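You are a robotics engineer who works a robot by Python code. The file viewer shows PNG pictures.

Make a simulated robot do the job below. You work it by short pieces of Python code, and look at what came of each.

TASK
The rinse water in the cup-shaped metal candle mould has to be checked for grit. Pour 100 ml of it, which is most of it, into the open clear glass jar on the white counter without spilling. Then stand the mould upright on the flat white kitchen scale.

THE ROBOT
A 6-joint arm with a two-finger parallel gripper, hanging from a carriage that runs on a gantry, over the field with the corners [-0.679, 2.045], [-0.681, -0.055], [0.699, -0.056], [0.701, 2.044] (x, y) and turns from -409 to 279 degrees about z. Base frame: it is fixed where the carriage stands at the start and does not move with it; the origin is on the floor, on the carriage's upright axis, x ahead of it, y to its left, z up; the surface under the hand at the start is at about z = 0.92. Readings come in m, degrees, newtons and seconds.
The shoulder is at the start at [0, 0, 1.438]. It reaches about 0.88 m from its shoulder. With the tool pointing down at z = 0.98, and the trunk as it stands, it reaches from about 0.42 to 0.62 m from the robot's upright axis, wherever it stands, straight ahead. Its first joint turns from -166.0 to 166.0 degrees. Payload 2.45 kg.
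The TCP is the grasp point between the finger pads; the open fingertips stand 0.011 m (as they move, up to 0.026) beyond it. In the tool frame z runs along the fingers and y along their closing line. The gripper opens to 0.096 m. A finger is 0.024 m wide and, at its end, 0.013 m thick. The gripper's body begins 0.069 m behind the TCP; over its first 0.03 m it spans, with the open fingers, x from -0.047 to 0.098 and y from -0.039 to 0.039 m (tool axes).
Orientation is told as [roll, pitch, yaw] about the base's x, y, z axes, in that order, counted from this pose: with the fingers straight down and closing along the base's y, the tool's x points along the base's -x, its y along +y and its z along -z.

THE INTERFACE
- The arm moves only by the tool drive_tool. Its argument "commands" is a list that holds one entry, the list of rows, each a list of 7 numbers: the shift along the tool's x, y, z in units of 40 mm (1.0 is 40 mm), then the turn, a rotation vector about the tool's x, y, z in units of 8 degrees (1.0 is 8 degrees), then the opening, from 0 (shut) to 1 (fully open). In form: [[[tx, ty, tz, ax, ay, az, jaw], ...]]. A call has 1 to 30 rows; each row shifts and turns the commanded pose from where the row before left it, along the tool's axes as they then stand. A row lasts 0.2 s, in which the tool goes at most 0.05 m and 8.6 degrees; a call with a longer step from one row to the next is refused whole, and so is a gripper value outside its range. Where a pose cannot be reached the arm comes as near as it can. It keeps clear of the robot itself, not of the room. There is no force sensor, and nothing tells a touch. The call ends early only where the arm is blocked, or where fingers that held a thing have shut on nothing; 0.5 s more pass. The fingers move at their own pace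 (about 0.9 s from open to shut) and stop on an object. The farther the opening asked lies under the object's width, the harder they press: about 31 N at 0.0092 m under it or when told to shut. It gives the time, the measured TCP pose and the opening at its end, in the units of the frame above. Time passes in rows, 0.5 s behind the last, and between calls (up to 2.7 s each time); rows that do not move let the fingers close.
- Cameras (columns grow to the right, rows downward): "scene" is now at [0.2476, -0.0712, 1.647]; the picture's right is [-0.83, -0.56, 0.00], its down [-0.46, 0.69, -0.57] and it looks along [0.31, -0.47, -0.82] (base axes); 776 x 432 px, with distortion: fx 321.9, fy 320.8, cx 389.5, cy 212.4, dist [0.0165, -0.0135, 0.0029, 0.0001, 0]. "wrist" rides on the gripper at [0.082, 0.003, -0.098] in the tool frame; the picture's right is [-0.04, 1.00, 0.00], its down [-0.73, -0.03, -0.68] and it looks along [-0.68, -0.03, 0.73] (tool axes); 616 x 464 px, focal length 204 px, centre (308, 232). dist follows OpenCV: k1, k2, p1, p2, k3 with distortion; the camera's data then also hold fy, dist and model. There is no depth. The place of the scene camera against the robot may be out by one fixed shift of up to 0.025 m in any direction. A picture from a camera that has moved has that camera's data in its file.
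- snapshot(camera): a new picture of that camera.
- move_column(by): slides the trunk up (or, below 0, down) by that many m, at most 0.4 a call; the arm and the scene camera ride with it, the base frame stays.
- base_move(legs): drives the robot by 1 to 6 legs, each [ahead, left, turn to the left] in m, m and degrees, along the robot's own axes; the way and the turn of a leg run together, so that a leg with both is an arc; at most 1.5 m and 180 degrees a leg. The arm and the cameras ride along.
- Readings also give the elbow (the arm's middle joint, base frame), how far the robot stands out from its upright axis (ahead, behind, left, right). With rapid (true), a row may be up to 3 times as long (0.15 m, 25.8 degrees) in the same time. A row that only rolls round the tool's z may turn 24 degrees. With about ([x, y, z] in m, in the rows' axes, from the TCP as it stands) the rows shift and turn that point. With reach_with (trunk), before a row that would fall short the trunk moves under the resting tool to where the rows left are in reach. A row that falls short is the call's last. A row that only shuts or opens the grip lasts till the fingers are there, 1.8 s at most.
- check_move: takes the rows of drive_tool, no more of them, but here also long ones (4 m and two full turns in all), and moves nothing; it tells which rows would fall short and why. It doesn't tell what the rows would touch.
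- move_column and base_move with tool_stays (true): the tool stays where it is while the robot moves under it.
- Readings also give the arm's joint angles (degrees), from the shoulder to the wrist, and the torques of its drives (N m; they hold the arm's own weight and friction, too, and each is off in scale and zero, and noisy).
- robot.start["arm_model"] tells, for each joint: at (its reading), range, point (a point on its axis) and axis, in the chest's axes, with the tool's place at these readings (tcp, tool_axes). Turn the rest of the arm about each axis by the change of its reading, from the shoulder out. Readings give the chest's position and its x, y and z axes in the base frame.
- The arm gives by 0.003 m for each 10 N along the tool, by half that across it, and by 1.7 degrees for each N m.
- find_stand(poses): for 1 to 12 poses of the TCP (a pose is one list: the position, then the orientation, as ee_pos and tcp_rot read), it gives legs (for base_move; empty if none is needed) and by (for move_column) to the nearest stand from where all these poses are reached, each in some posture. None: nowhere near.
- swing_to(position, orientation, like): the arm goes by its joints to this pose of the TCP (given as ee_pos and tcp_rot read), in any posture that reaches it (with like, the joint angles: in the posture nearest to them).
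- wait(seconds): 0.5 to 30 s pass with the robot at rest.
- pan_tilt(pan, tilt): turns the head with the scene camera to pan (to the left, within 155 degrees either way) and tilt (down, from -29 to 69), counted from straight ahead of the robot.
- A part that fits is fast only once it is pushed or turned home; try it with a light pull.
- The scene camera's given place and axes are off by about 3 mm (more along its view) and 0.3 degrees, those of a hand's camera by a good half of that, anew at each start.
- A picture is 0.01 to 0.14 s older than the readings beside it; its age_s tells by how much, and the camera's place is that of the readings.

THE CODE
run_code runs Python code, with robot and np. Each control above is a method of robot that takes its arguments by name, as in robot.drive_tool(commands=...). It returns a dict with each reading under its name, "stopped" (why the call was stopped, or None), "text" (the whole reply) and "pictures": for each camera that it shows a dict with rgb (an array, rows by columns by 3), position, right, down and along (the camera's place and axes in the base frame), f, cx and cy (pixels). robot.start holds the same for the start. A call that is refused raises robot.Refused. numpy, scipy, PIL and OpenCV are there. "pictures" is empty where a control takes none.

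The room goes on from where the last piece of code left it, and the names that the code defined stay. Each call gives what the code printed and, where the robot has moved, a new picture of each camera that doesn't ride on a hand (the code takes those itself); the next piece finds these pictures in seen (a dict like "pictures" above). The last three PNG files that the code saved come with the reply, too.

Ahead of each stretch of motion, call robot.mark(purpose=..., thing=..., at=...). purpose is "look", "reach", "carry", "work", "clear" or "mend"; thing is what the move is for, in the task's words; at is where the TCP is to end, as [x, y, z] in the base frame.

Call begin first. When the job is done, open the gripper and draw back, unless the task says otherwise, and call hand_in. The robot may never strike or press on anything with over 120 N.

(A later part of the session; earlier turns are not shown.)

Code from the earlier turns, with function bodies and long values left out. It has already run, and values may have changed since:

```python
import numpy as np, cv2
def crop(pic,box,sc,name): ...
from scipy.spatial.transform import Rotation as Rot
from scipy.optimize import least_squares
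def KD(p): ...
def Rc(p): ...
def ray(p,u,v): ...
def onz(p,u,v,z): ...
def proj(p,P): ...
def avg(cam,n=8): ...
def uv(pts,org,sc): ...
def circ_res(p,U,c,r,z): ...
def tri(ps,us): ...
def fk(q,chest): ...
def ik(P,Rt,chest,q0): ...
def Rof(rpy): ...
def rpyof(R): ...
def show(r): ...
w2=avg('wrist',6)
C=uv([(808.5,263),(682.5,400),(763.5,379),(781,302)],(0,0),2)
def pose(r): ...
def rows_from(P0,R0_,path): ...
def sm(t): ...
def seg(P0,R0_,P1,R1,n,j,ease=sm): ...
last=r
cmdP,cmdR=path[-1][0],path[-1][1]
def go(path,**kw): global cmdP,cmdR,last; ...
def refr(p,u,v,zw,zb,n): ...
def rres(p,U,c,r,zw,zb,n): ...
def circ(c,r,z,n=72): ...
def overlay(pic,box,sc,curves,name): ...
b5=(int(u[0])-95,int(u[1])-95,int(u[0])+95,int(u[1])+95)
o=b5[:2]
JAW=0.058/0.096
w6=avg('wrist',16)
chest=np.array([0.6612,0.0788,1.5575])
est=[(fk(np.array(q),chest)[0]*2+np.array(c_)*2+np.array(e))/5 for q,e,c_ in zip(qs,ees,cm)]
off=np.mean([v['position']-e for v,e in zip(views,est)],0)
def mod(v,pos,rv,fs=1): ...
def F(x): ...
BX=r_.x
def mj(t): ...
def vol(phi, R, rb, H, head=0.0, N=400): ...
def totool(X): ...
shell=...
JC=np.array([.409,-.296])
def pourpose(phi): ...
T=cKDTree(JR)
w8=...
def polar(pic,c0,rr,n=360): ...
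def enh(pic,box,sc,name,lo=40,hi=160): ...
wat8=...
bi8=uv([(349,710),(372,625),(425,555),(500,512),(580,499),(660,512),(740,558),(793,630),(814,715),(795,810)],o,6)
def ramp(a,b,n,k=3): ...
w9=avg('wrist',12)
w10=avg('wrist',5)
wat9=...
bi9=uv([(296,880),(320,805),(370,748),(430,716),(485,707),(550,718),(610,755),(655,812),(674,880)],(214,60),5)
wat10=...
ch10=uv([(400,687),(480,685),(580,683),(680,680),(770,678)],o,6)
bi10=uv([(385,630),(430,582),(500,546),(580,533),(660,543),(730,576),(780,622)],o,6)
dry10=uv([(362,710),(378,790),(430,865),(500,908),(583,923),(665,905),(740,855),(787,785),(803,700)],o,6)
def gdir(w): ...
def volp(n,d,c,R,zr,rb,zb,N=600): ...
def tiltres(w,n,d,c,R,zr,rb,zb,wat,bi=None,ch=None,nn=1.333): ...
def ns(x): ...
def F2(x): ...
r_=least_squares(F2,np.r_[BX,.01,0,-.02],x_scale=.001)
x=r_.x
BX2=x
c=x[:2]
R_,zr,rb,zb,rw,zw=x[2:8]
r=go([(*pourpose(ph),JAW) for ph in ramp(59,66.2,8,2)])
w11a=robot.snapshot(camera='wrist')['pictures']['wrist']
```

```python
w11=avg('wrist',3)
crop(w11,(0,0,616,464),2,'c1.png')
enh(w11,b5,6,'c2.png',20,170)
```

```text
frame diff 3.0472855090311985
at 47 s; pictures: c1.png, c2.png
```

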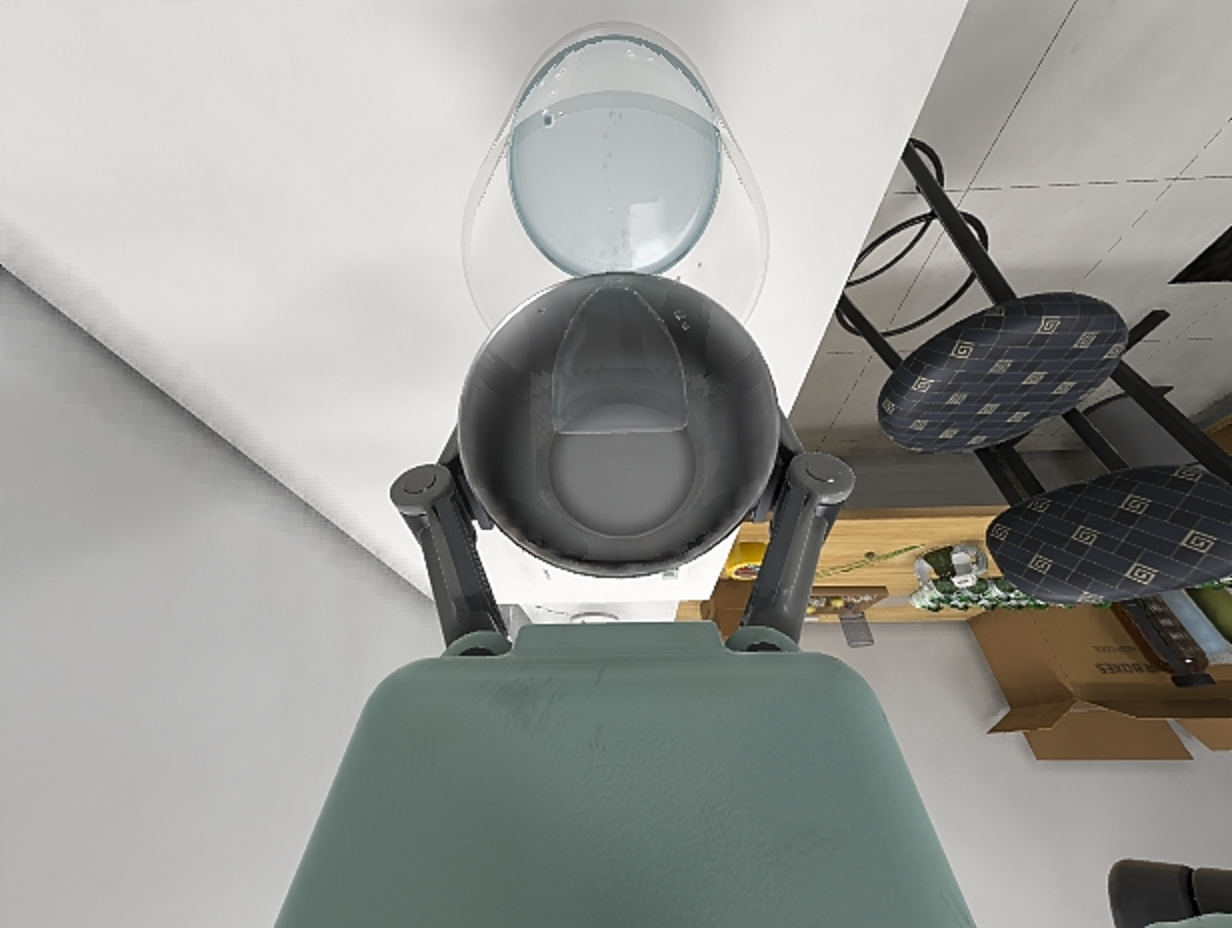

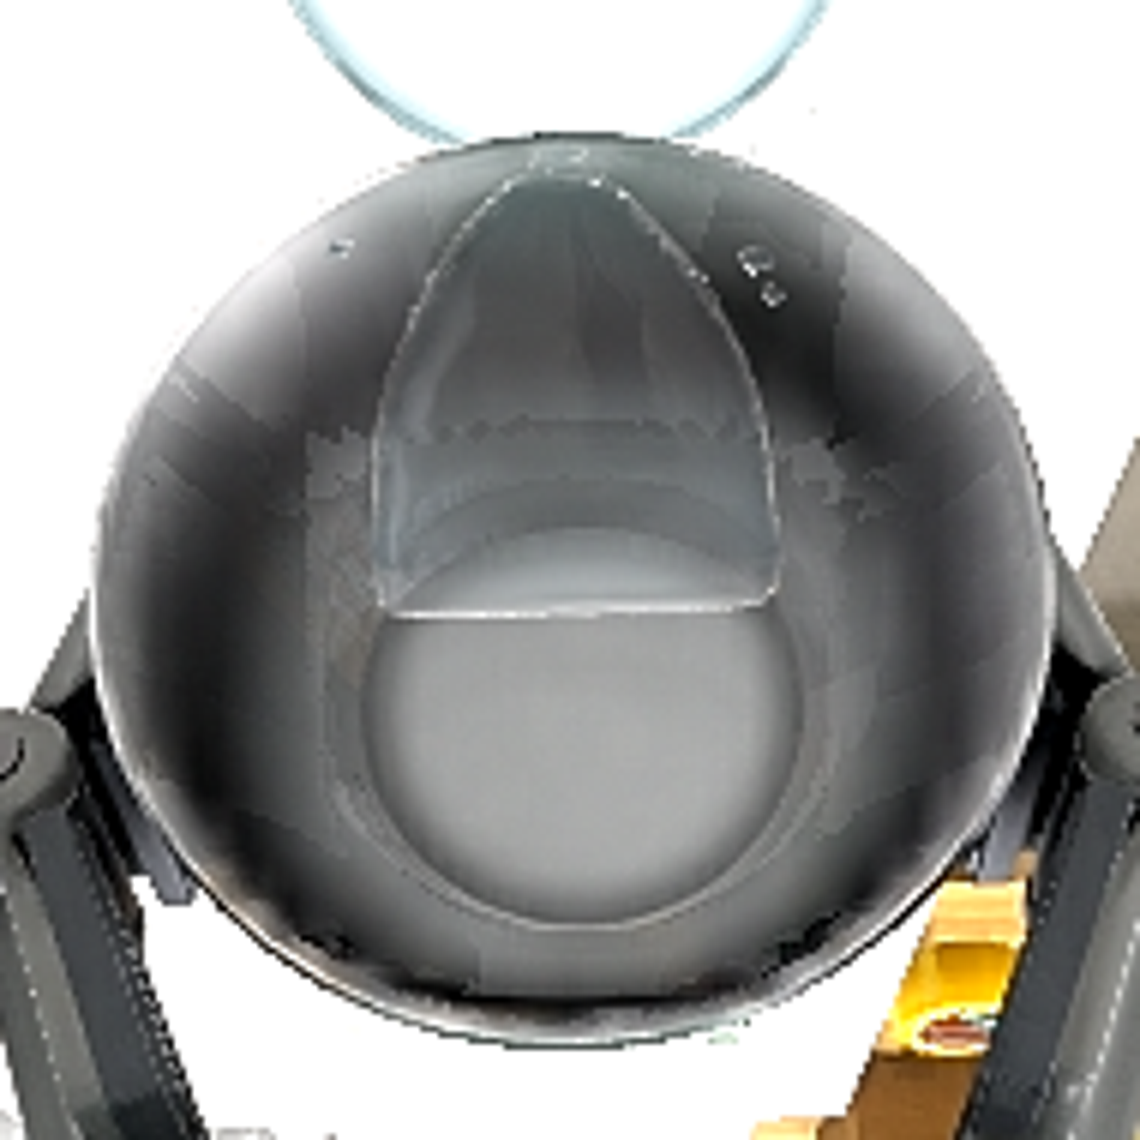

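```python
wat11=uv([(490,200),(445,255),(405,325),(380,410),(374,490),(378,570),(778,560),(773,470),(755,380),(715,290),(665,228),(625,190)],o,6)
ch11=uv([(420,615),(500,613),(580,610),(660,608),(745,605)],o,6)
x=BX2;c=x[:2];R_,zr,rb,zb,rw,zw=x[2:8];wm=mod(w6,est[3]+off+x[27:30],x[14:17],x[17])
Rv=Rot.from_rotvec(x[14:17]).as_matrix();E=Rc(w6).T@Rv@Rc(w6);n=Rv@Rc(w6)@(Rc(w11)@E).T@np.array([0,0,1.]);n/=np.linalg.norm(n)
r_=least_squares(lambda d:tiltres(wm,n,d[0],c,R_,zr,rb,zb,wat11,None,ch11),[-.02]);print(r_.x,r_.fun.round(4),'left',volp(n,r_.x[0],c,R_,zr,rb,zb))
print('T',tri([w2,w10],[C[0],uv([(674,596)],(0,0),2)[0]]))
YAW=55
PS=np.array([.888,-.333,1.005]);N=30;path=[]
for k in range(1,N+1):
    t=k/N;a=sm(min(1,t/.5));b=sm(np.clip((t-.3)/.7,0,1))
    ph=66.2*(1-a);P,_=pourpose(ph);P=P.copy();P[2]=max(P[2],1.077*a+P[2]*(1-a))+.005*a
    Pn=P+(PS-P)*np.array([b,b,b*b])
    path.append((Pn,Rof([0,55-ph,YAW*b]),JAW))
q=np.array(last['joint angles'])
for P,R,_ in path+[(np.array([.888,-.333,.968]),Rof([0,55,YAW]),JAW)]:
    q,e=ik(P,R,chest,q);print(P,q.round(0),round(e,4),T.query(shell@R.T+P)[0].min().round(4))
rows=rows_from(cmdP,cmdR,path);print(np.linalg.norm(np.array(rows)[:,:3],axis=1).max(),np.linalg.norm(np.array(rows)[:,3:6],axis=1).max())
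print(robot.check_move(commands=[rows])['text'])
```

```text
[-0.0234] [-0.0003 -0.0004 -0.0002  0.0001  0.0002  0.0002  0.0006  0.0003  0.0001 -0.0002 -0.0004 -0.0003  0.0001  0.0001  0.0001  0.0001  0.0001] left 12.973757336166186
T (array([ 0.8355, -0.2407,  0.9362]), [np.float64(2.8900043781055486e-05), np.float64(2.890004378105913e-05)])
[ 0.436  -0.2961  1.0737] [ 125.   20.    0.   86.    9. -113. -122.] 0.0 0.0084
[ 0.4376 -0.2961  1.0746] [ 124.   19.    0.   88.    7. -112. -122.] 0.0 0.0087
[ 0.4403 -0.2961  1.0759] [ 122.   18.    0.   91.    4. -111. -121.] 0.0 0.009
[ 0.4437 -0.2961  1.0771] [ 120.   16.    0.   94.   -0. -110. -120.] 0.0 0.0094
[ 0.4478 -0.2961  1.0781] [ 117.   14.    0.   97.   -6. -108. -119.] 0.0 0.0097
[ 0.4524 -0.2961  1.0788] [ 113.   12.    0.   99.  -12. -106. -117.] 0.0 0.0101
[ 0.4573 -0.2961  1.0792] [ 110.   11.    0.  100.  -18. -104. -115.] 0.0 0.0107
[ 0.4622 -0.2961  1.0793] [ 106.    9.    0.  101.  -25. -101. -112.] 0.0 0.0117
[ 0.4669 -0.2961  1.0795] [ 102.    7.    0.  100.  -31.  -99. -109.] 0.0 0.0131
[ 0.4739 -0.2963  1.0797] [  98.    6.    0.   99.  -38.  -97. -106.] 0.0 0.0149
[ 0.4854 -0.297   1.08  ] [  94.    5.    0.   98.  -43.  -96. -103.] 0.0 0.0177
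[ 0.5006 -0.2981  1.0804] [  89.    4.    0.   97.  -48.  -95. -100.] 0.0 0.0254
[ 0.5188 -0.2996  1.0806] [ 85.   3.   0.  95. -52. -95. -97.] 0.0 0.0386
[ 0.5396 -0.3014  1.0802] [ 81.   3.   0.  95. -54. -95. -96.] 0.0 0.0561
[ 0.5624 -0.3034  1.079 ] [ 77.   2.   0.  95. -55. -96. -95.] 0.0 0.0769
[ 0.5872 -0.3057  1.0768] [ 73.   2.   0.  95. -55. -96. -94.] 0.0 0.1006
[ 0.6138 -0.3081  1.0739] [ 69.   2.   0.  94. -55. -96. -93.] 0.0 0.1263
[ 0.6417 -0.3106  1.0701] [ 65.   2.   0.  93. -55. -96. -93.] 0.0 0.1532
[ 0.6705 -0.3132  1.0654] [ 61.   3.   0.  92. -55. -95. -92.] 0.0 0.1808
[ 0.6994 -0.3159  1.0599] [ 57.   3.   0.  90. -55. -95. -91.] 0.0 0.2084
[ 0.7282 -0.3185  1.0537] [ 54.   4.   0.  87. -55. -93. -90.] 0.0 0.2357
[ 0.7561 -0.321   1.0469] [ 50.   6.   0.  84. -55. -92. -89.] 0.0 0.2621
[ 0.7827 -0.3234  1.0398] [ 48.   7.   0.  81. -55. -91. -88.] 0.0 0.2872
[ 0.8075 -0.3257  1.0325] [ 45.   9.   0.  78. -55. -89. -87.] 0.0 0.3109
[ 0.8299 -0.3277  1.0255] [ 43.  11.   0.  74. -55. -87. -86.] 0.0 0.3326
[ 0.8494 -0.3295  1.0189] [ 41.  12.   0.  71. -55. -85. -85.] 0.0 0.3516
[ 0.8655 -0.331   1.0133] [ 40.  14.   0.  68. -55. -83. -84.] 0.0 0.3674
[ 0.8777 -0.3321  1.0089] [ 39.  15.   0.  65. -56. -82. -83.] 0.0 0.3794
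[ 0.8853 -0.3328  1.006 ] [ 39.  16.   0.  64. -56. -81. -83.] 0.0 0.3871
[ 0.888 -0.333  1.005] [ 38.  16.   0.  63. -56. -81. -83.] 0.0 0.3897
[ 0.888 -0.333  0.968] [ 38.  19.   0.  51. -58. -76. -75.] 0.0 0.3906
0.7404874186395509 0.8262740740740742
every row is in reach
at 50 s; pictures: scene
```

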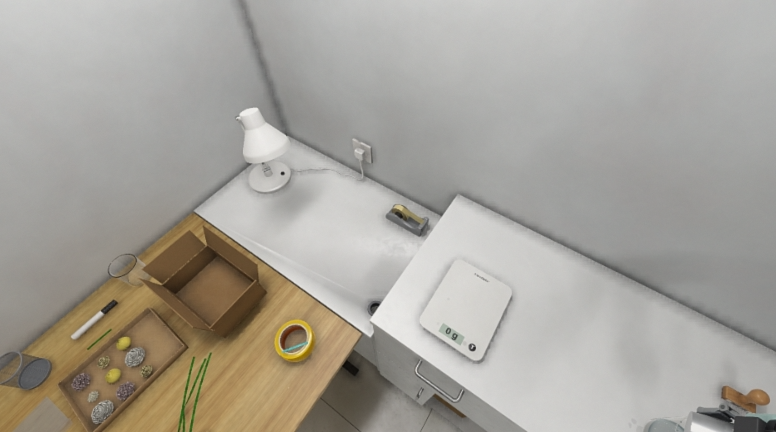

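```python
robot.mark(purpose='carry',thing='metal candle mould to the kitchen scale',at=[float(v) for v in PS])
r=go(path);r12=r
w12=avg('wrist',3)
print({k:v for k,v in w12.items() if k not in('rgb','rgbf')})
crop(w12,(0,0,616,464),2,'c1.png')
```

```text
{'stopped': None, 't': 57.2, 'ee_pos': [0.886, -0.3312, 1.0012], 'tcp_rot': [0.1, 55.0, 55.3], 'width': 0.0741, 'joint angles': [38.7, 15.5, 0.0, 62.9, -55.9, -80.2, -82.7], 'joint torques': [2.87, 11.8, 0.19, 7.11, -1.38, -0.25, 0.09], 'trunk travel left (down, up)': [-0.591, 0.011], 'robot x, y, heading': [0.6612, 0.0801, 0.2], 'chest position': [0.6611, 0.0788, 1.5575]}
frame diff 3.1746039520824003
{'position': array([ 0.901 , -0.3041,  1.1237]), 'right': array([-0.8071,  0.5896, -0.0317]), 'down': array([ 0.582 ,  0.7855, -0.2105]), 'along': array([-0.0993, -0.1884, -0.9771]), 'f': 203.7, 'cx': 308.0, 'cy': 232.0, 'age_s': 0.041}
at 57 s; pictures: scene, c1.png
```

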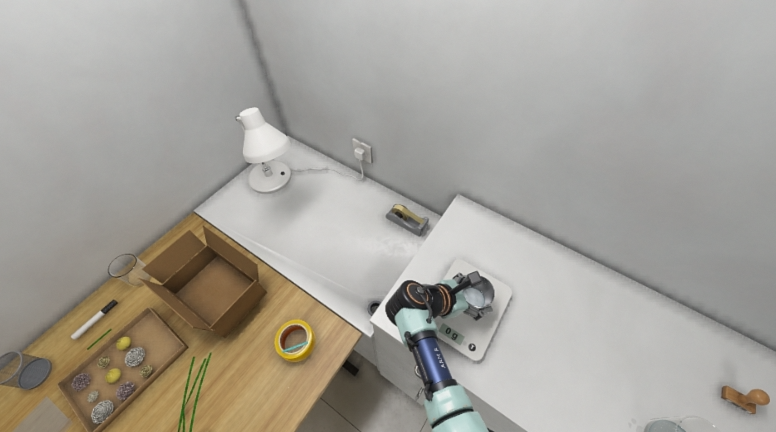

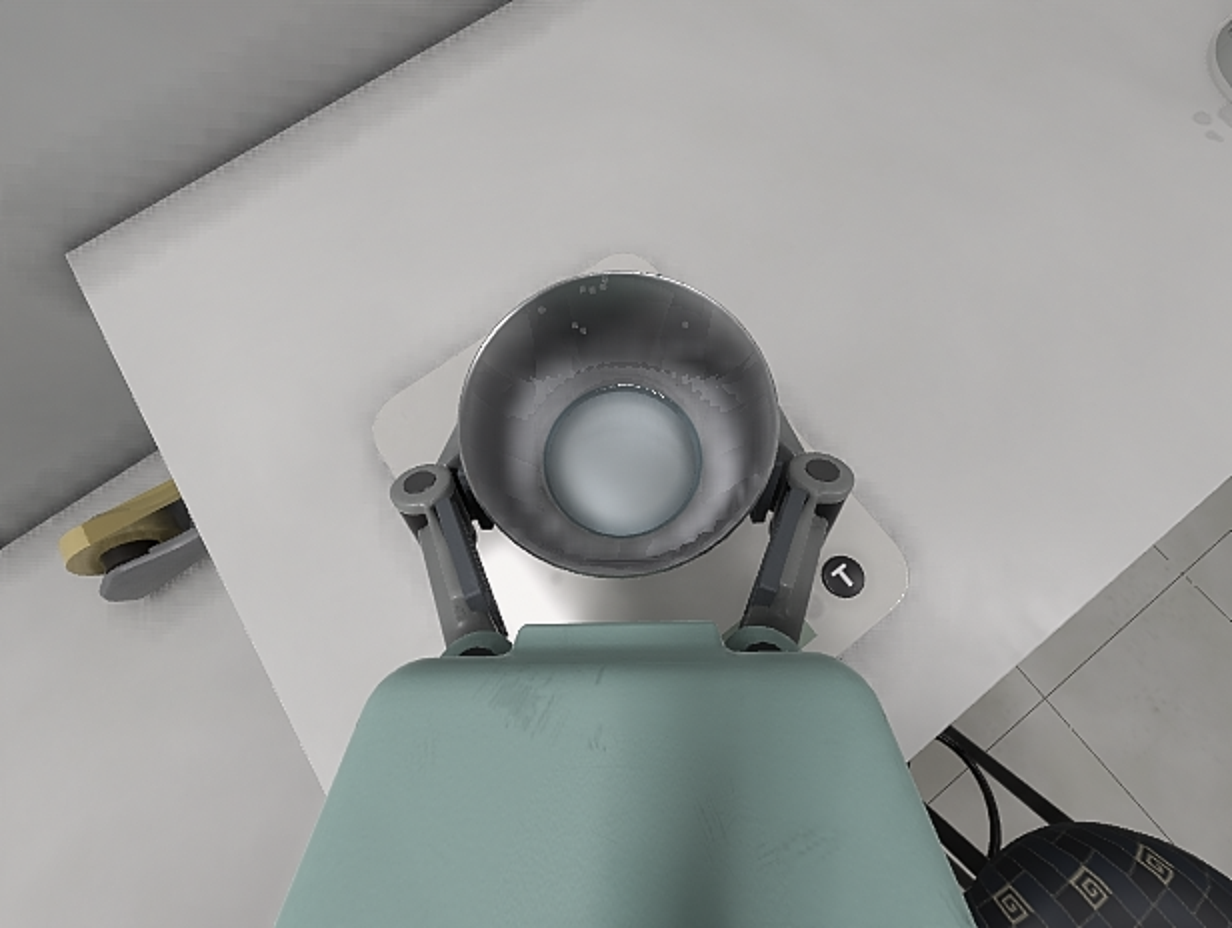

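```python
p12=avg('scene',4)
crop(p12,(600,392,730,432),9,'c1.png')
crop(w12,(556,0,616,90),10,'c2.png')
T12=uv([(843,577)],(0,0),2)[0]
print('T',tri([w2,w12],[C[0],T12]),tri([w2,w12,w10],[C[0],T12,uv([(674,596)],(0,0),2)[0]]))
print('d2',tri([w2,w12],[C[3],uv([(818,636)],(0,0),2)[0]]))
for q_ in uv([(1202,118),(1213,136),(1228,115)],(0,0),2): print(onz(w12,*q_,.919))
for q_ in uv([(365,412),(633,245),(920,581)],(0,0),2): print(onz(w12,*q_,.939))
Pf,Rf,_=fk(np.array(last['joint angles']),chest);print(Pf,rpyof(Rf),cmdP)
crop(w12,b5,6,'c3.png')
```

```text
frame diff 0.801088997072674
T (array([ 0.8339, -0.2428,  0.9412]), [np.float64(0.00014663879691425793), np.float64(0.0001466387969143078)]) (array([ 0.8337, -0.2414,  0.9378]), [np.float64(0.0012962695470402586), np.float64(0.0009879471192505592), np.float64(0.000768625408322075)])
d2 (array([ 0.8593, -0.2435,  0.9428]), [np.float64(0.01091494723478548), np.float64(0.010914947234785439)])
[ 0.4753 -0.3067  0.919 ]
[ 0.4813 -0.2946  0.919 ]
[ 0.462 -0.299  0.919]
[ 0.9654 -0.4342  0.939 ]
[ 0.8059 -0.43    0.939 ]
[ 0.808  -0.2216  0.939 ]
[ 0.8857 -0.3328  1.0017] [ 0.0745 54.8719 55.2949] [ 0.888 -0.333  1.005]
at 57 s; pictures: c1.png, c2.png, c3.png
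```

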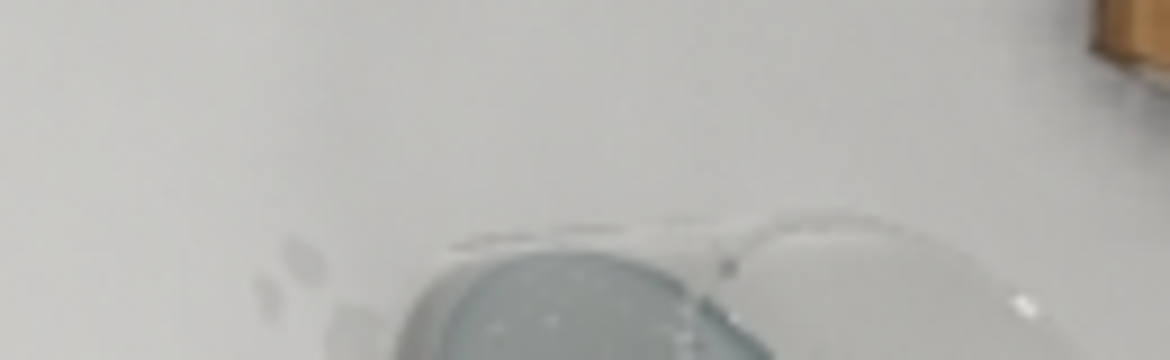

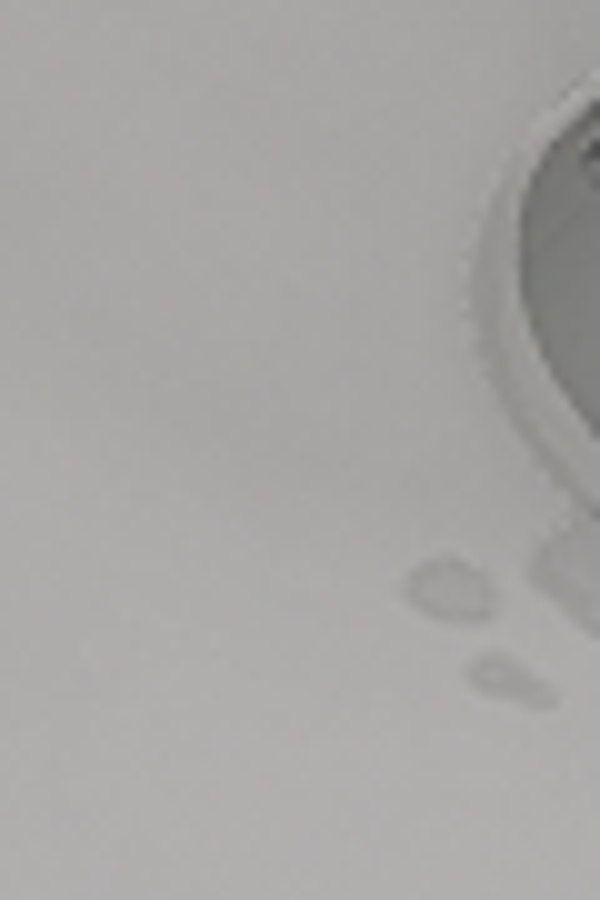

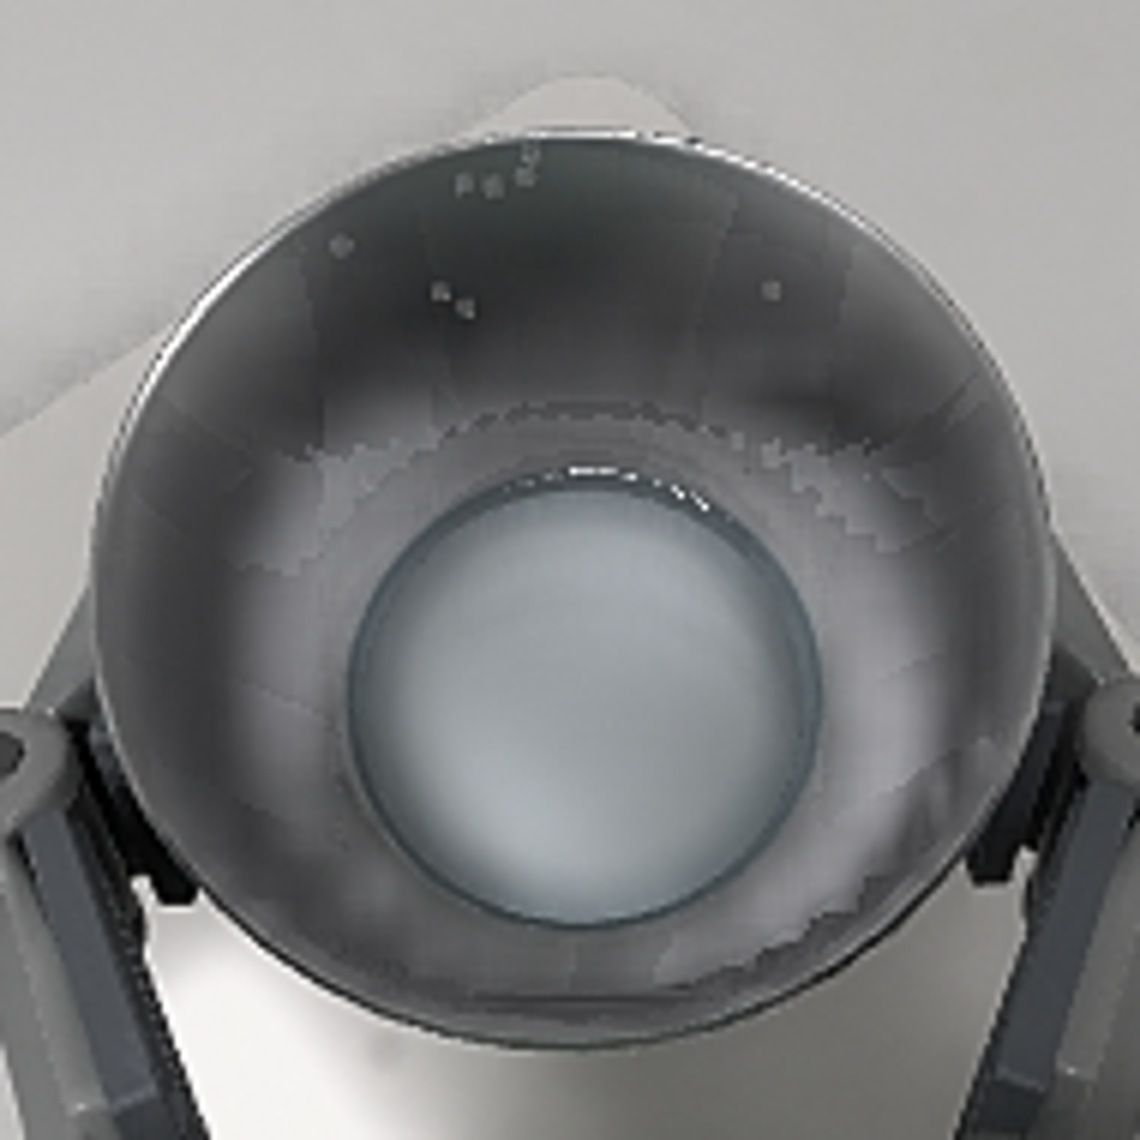

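```python
cmdP=np.array([.886,-.3325,1.0015]);cmdR=Rof([0,55,55.2])
robot.mark(purpose='carry',thing='metal candle mould onto the kitchen scale',at=[.886,-.3325,.9715])
r=go(seg(cmdP,cmdR,[.886,-.3325,.9715],cmdR,7,JAW))
p13=avg('scene',3);w13=avg('wrist',3)
crop(p13,(410,260,520,370),9,'c1.png');crop(w13,(0,0,616,464),2,'c2.png')
print(fk(np.array(last['joint angles']),chest)[0])
```

```text
{'stopped': None, 't': 58.9, 'ee_pos': [0.8863, -0.3333, 0.9729], 'tcp_rot': [0.1, 55.0, 55.2], 'width': 0.0741, 'joint angles': [38.7, 18.1, 0.0, 53.3, -57.2, -76.4, -76.7], 'joint torques': [2.96, 12.29, 0.27, 6.58, -1.34, -0.43, 0.04], 'trunk travel left (down, up)': [-0.591, 0.011], 'robot x, y, heading': [0.6613, 0.0801, 0.2], 'chest position': [0.6611, 0.0788, 1.5575]}
frame diff 0.7995905323278605
frame diff 1.428935288849082
[ 0.8862 -0.3334  0.9736]
at 59 s; pictures: scene, c1.png, c2.png
```

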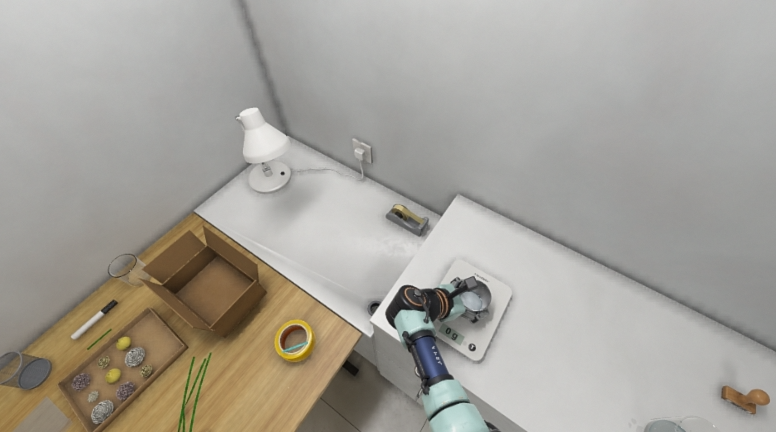

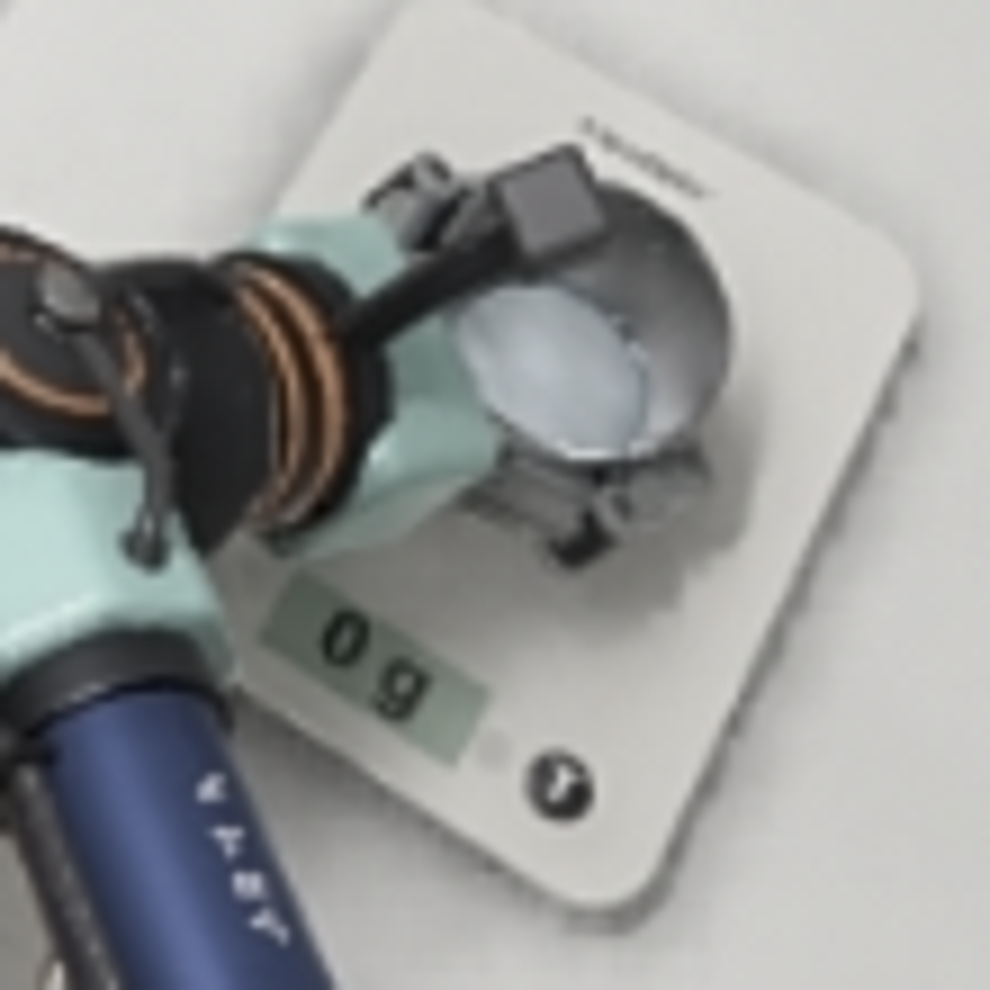

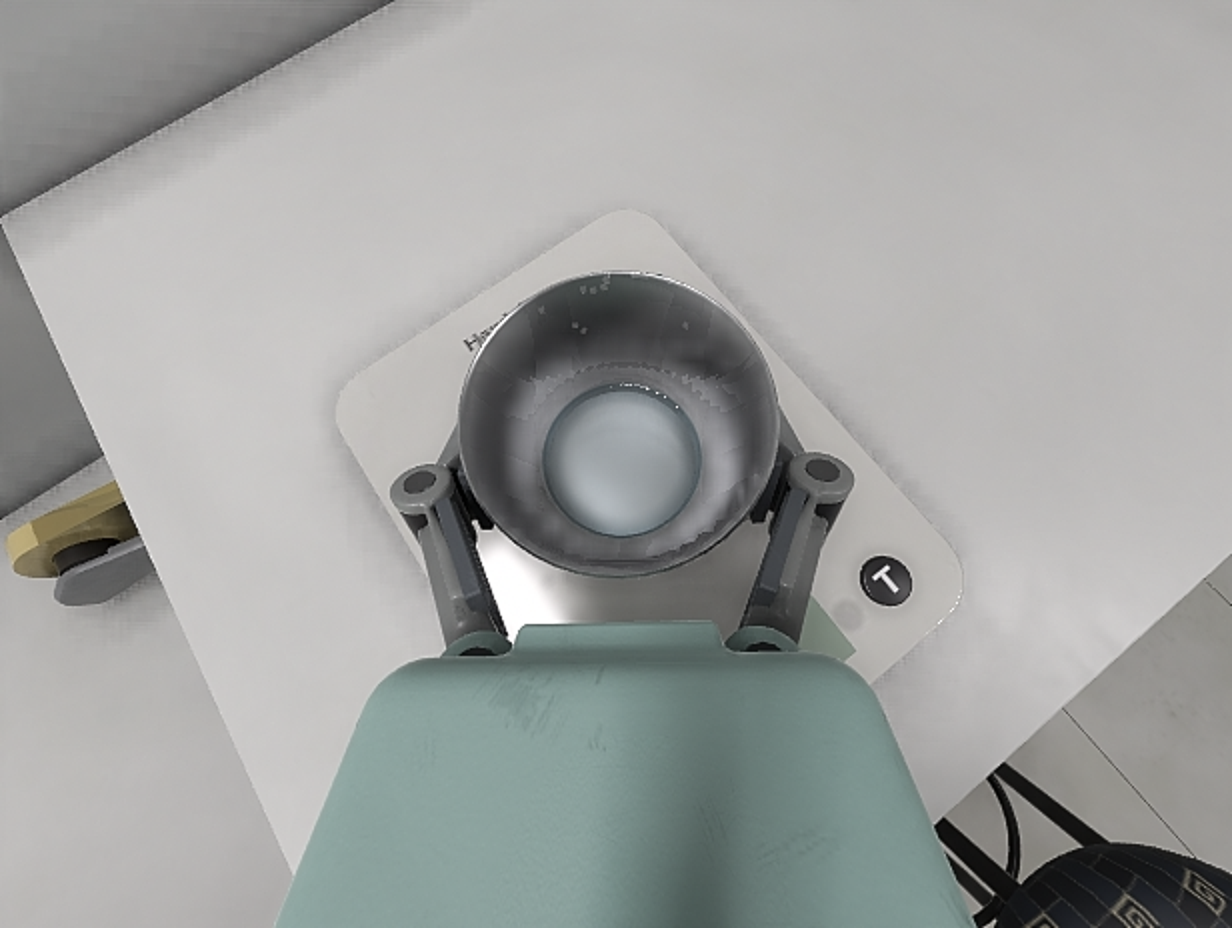

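```python
robot.mark(purpose='carry',thing='metal candle mould onto the kitchen scale',at=[.886,-.333,.970])
r=go(seg(cmdP,cmdR,cmdP+[0,0,-.003],cmdR,2,JAW))
p14=avg('scene',3)
crop(p14,(410,260,520,370),9,'c1.png')
print(fk(np.array(last['joint angles']),chest)[0])
```

```text
{'stopped': None, 't': 59.6, 'ee_pos': [0.8862, -0.3325, 0.9718], 'tcp_rot': [0.2, 55.0, 55.3], 'width': 0.0741, 'joint angles': [38.7, 18.3, 0.0, 52.4, -57.3, -76.0, -76.2], 'joint torques': [2.71, 13.06, 0.1, 6.46, -1.41, -0.43, 0.1], 'trunk travel left (down, up)': [-0.591, 0.011], 'robot x, y, heading': [0.6613, 0.0801, 0.2], 'chest position': [0.6611, 0.0788, 1.5575]}
frame diff 0.7987771652666412
[ 0.8859 -0.333   0.9706]
at 60 s; pictures: scene, c1.png
```

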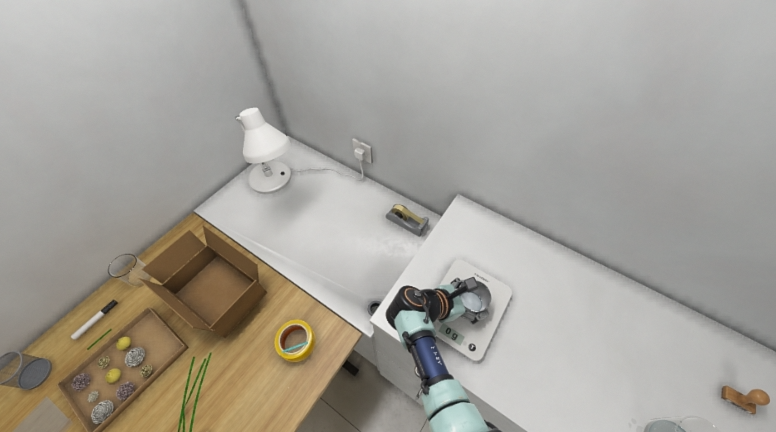

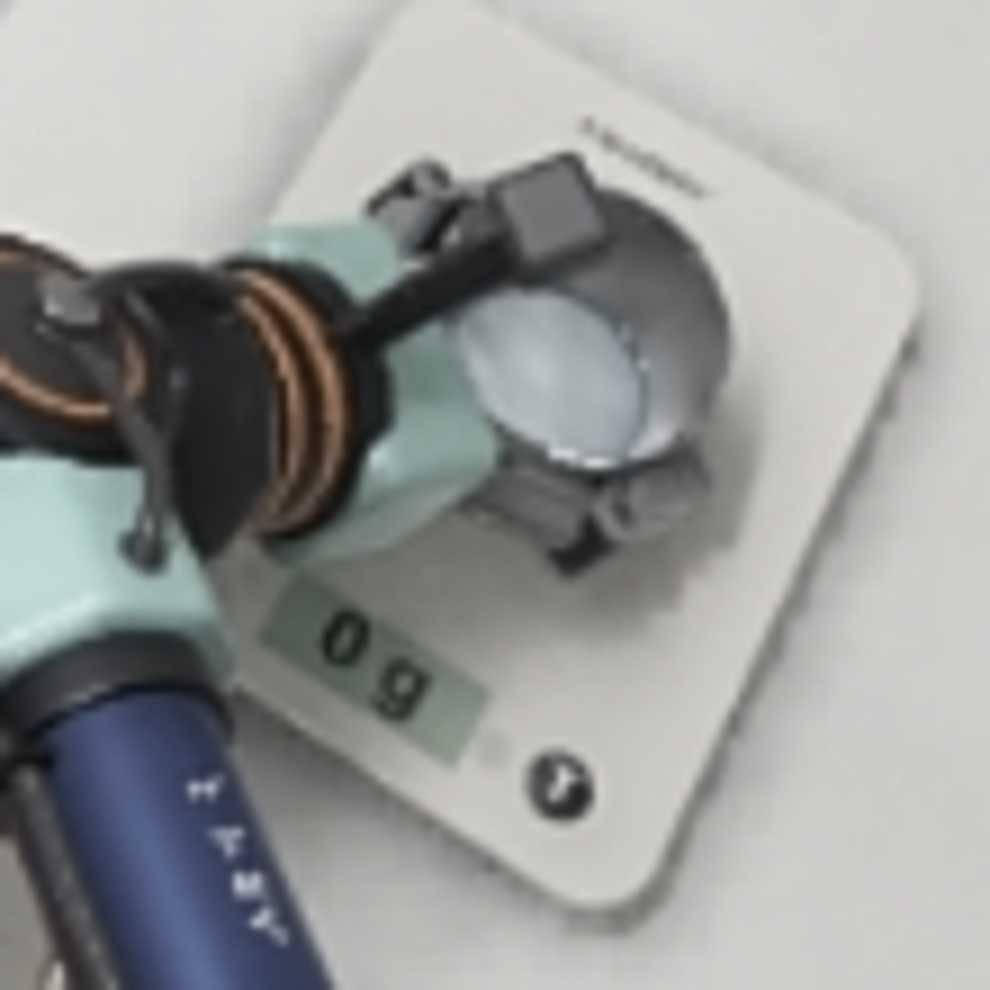

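```python
robot.mark(purpose='carry',thing='metal candle mould onto the kitchen scale',at=[.886,-.333,.968])
r=go(seg(cmdP,cmdR,cmdP+[0,0,-.0025],cmdR,2,JAW))
p15=avg('scene',3)
crop(p15,(410,260,520,370),9,'c1.png')
print(fk(np.array(last['joint angles']),chest)[0])
```

```text
{'stopped': None, 't': 60.2, 'ee_pos': [0.8852, -0.3341, 0.9686], 'tcp_rot': [0.0, 55.0, 55.2], 'width': 0.0741, 'joint angles': [38.7, 18.4, 0.0, 52.0, -57.4, -75.8, -75.8], 'joint torques': [3.01, 12.43, 0.03, 6.36, -1.18, -0.47, 0.08], 'trunk travel left (down, up)': [-0.591, 0.011], 'robot x, y, heading': [0.6613, 0.0801, 0.2], 'chest position': [0.6612, 0.0787, 1.5575]}
frame diff 0.8006862908871071
[ 0.8859 -0.3331  0.9695]
at 60 s; pictures: scene, c1.png
```

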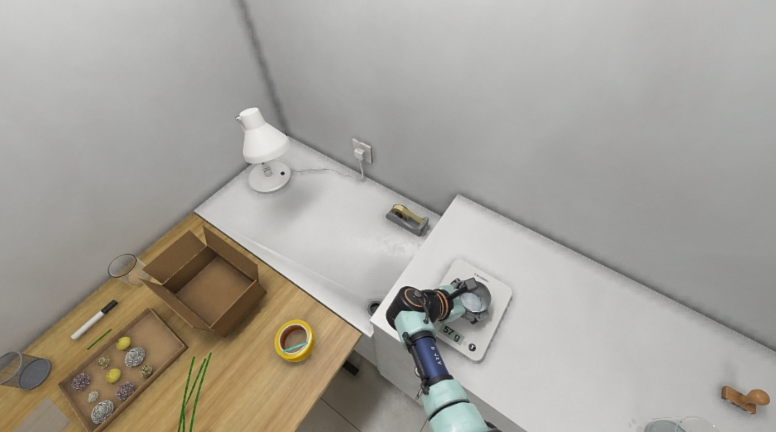

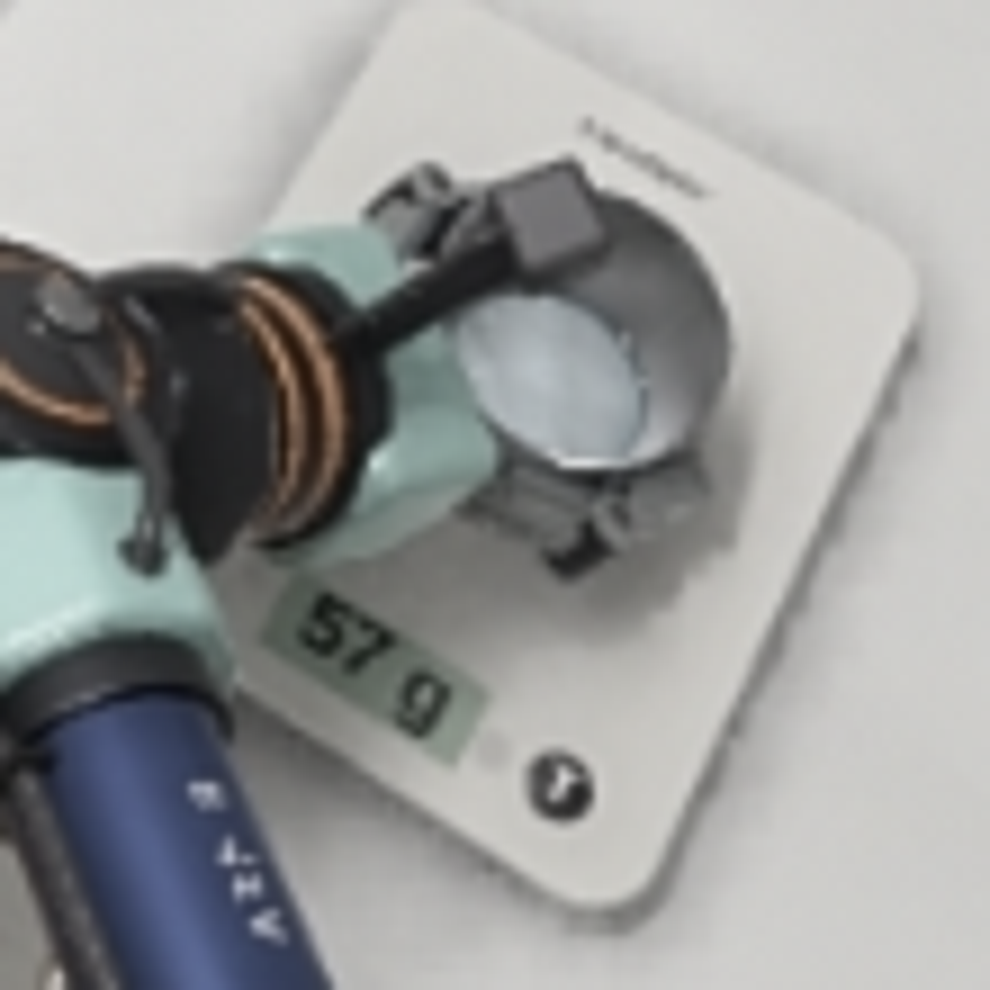

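```python
robot.mark(purpose='look',thing='glass jar',at=[.886,-.333,.969])
r=robot.pan_tilt(pan=-112,tilt=62);show(r)
p16=avg('scene',6)
u=proj(p16,[.44,-.30,.96])[0];b16=(int(u[0])-50,int(u[1])-50,int(u[0])+50,int(u[1])+50);print(b16)
enh(p16,b16,10,'c1.png',100,230)
```

```text
{'stopped': None, 't': 61.9, 'ee_pos': [0.8852, -0.3341, 0.9686], 'tcp_rot': [0.0, 55.0, 55.2], 'width': 0.0741, 'joint angles': [38.7, 18.4, 0.0, 52.0, -57.4, -75.8, -75.8], 'joint torques': [2.49, 12.3, 0.05, 6.42, -1.25, -0.54, 0.08], 'trunk travel left (down, up)': [-0.591, 0.011], 'robot x, y, heading': [0.6613, 0.0801, 0.2], 'chest position': [0.6612, 0.0787, 1.5575]}
frame diff 0.8025655864197531
(428, 160, 528, 260)
at 62 s; pictures: scene, c1.png
```

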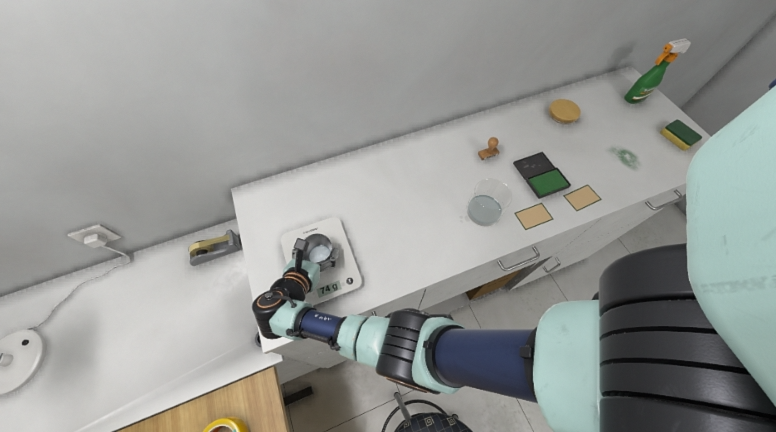

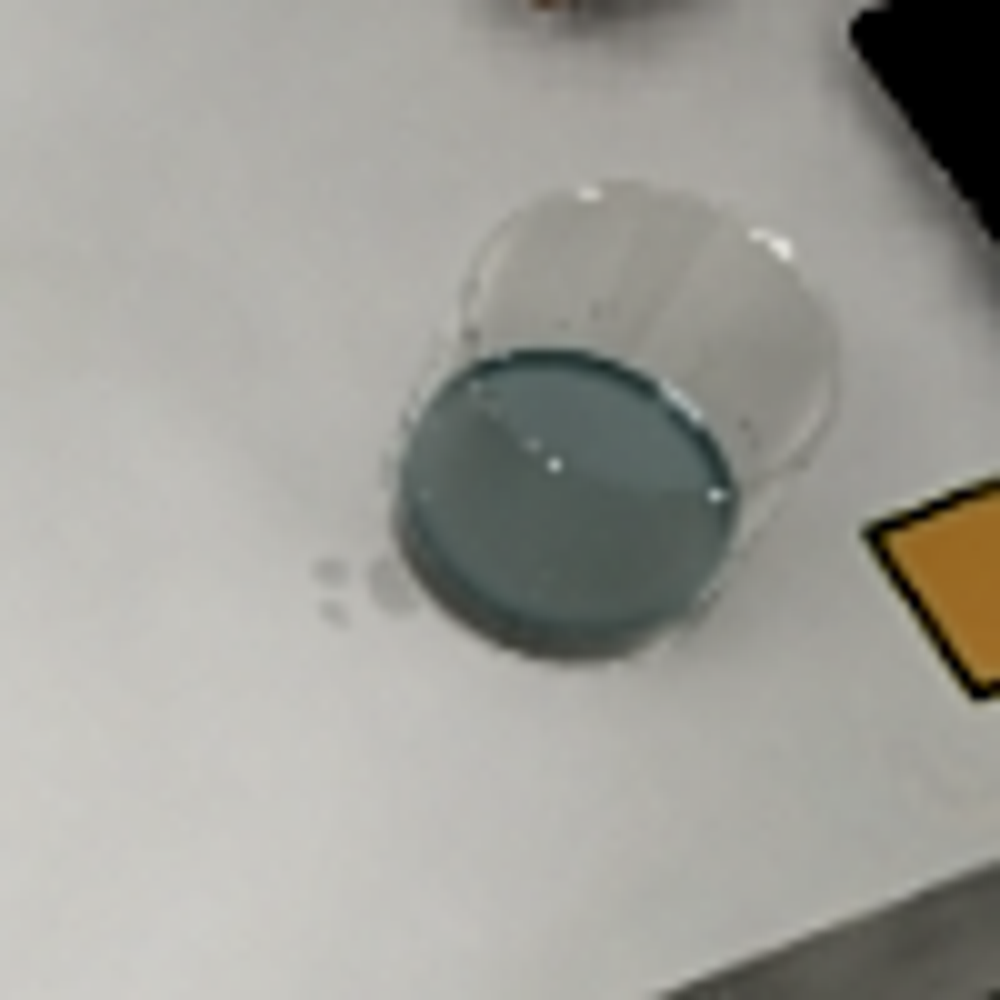

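```python
Pe=cmdP-cmdR[:,2]*0.11+np.array([0,0,.02])
robot.mark(purpose='clear',thing='metal candle mould',at=[float(v) for v in Pe])
path=[(cmdP.copy(),cmdR,1.0)]+seg(cmdP,cmdR,Pe,cmdR,8,1.0)
txt=robot.check_move(commands=[rows_from(cmdP,cmdR,path)])['text'];print(txt)
if 'every row' in txt:
    r=go(path)
    p17=avg('scene',4);w17=avg('wrist',3)
    crop(p17,(260,160,540,320),4,'c1.png');crop(w17,(0,0,616,464),2,'c2.png')
```

```text
every row is in reach
{'stopped': None, 't': 64.5, 'ee_pos': [0.9368, -0.2593, 1.0528], 'tcp_rot': [0.0, 55.0, 55.2], 'width': 0.0955, 'joint angles': [26.5, 13.9, 0.0, 74.9, -54.5, -96.0, -84.2], 'joint torques': [3.02, 11.88, 0.12, 6.53, -1.35, -0.22, 0.16], 'trunk travel left (down, up)': [-0.591, 0.011], 'robot x, y, heading': [0.6613, 0.0801, 0.2], 'chest position': [0.6612, 0.0787, 1.5575]}
frame diff 0.7982163596156294
frame diff 10.65717947641439
at 65 s; pictures: scene, c1.png, c2.png
```

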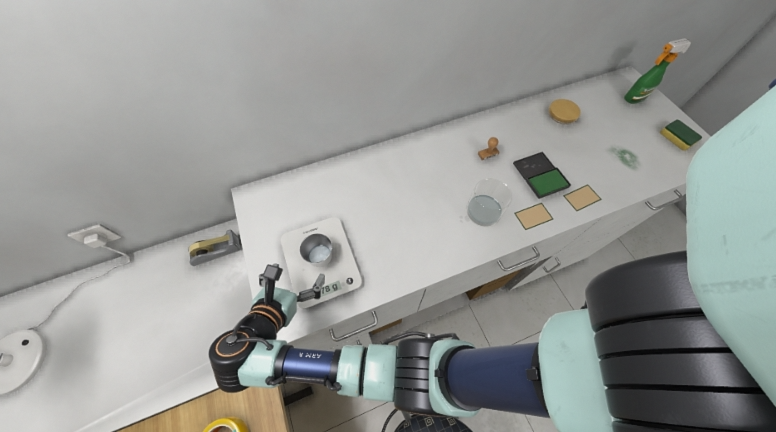

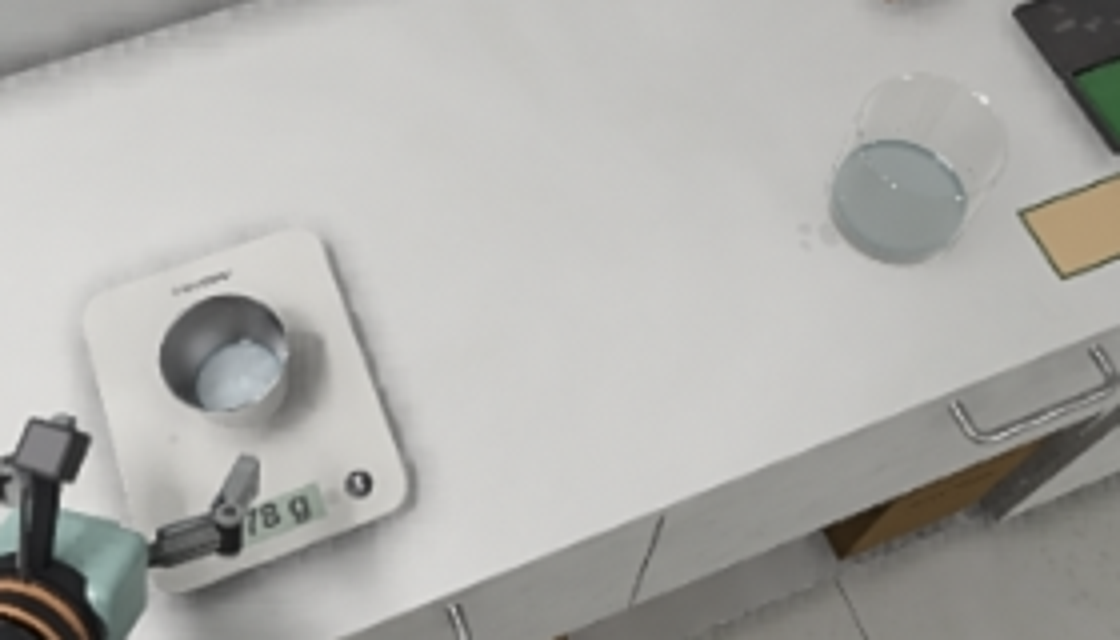

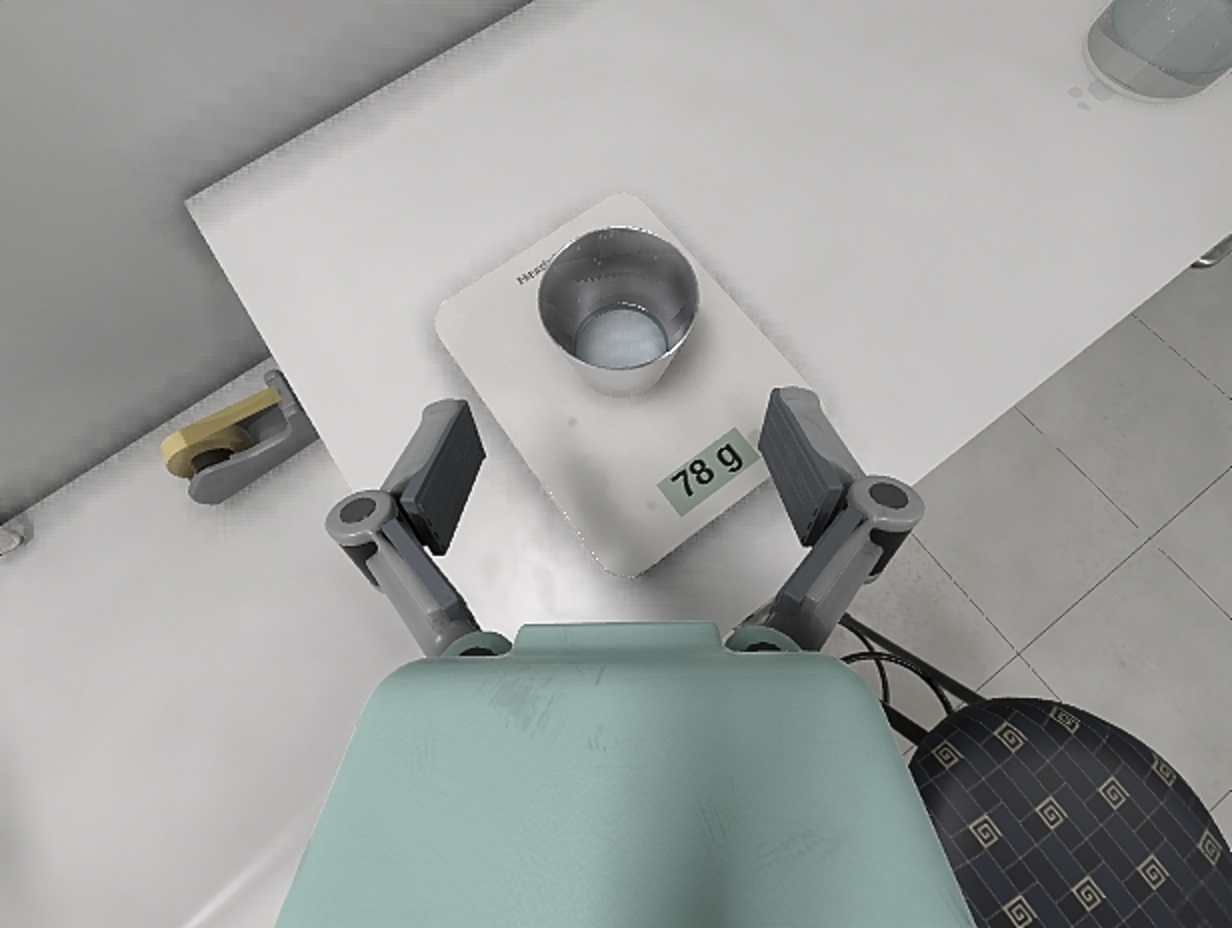

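```python
w17=avg('wrist',6)
enh(w17,(526,0,616,60),12,'c1.png',80,220)
overlay(w17,(526,0,616,60),12,[(circ(JC,.0465,.924),'red'),(circ(JC,.0465,.924+.0147),'blue')],'c2.png')
```

```text
frame diff 2.0959774779817884
at 65 s; pictures: c1.png, c2.png
```

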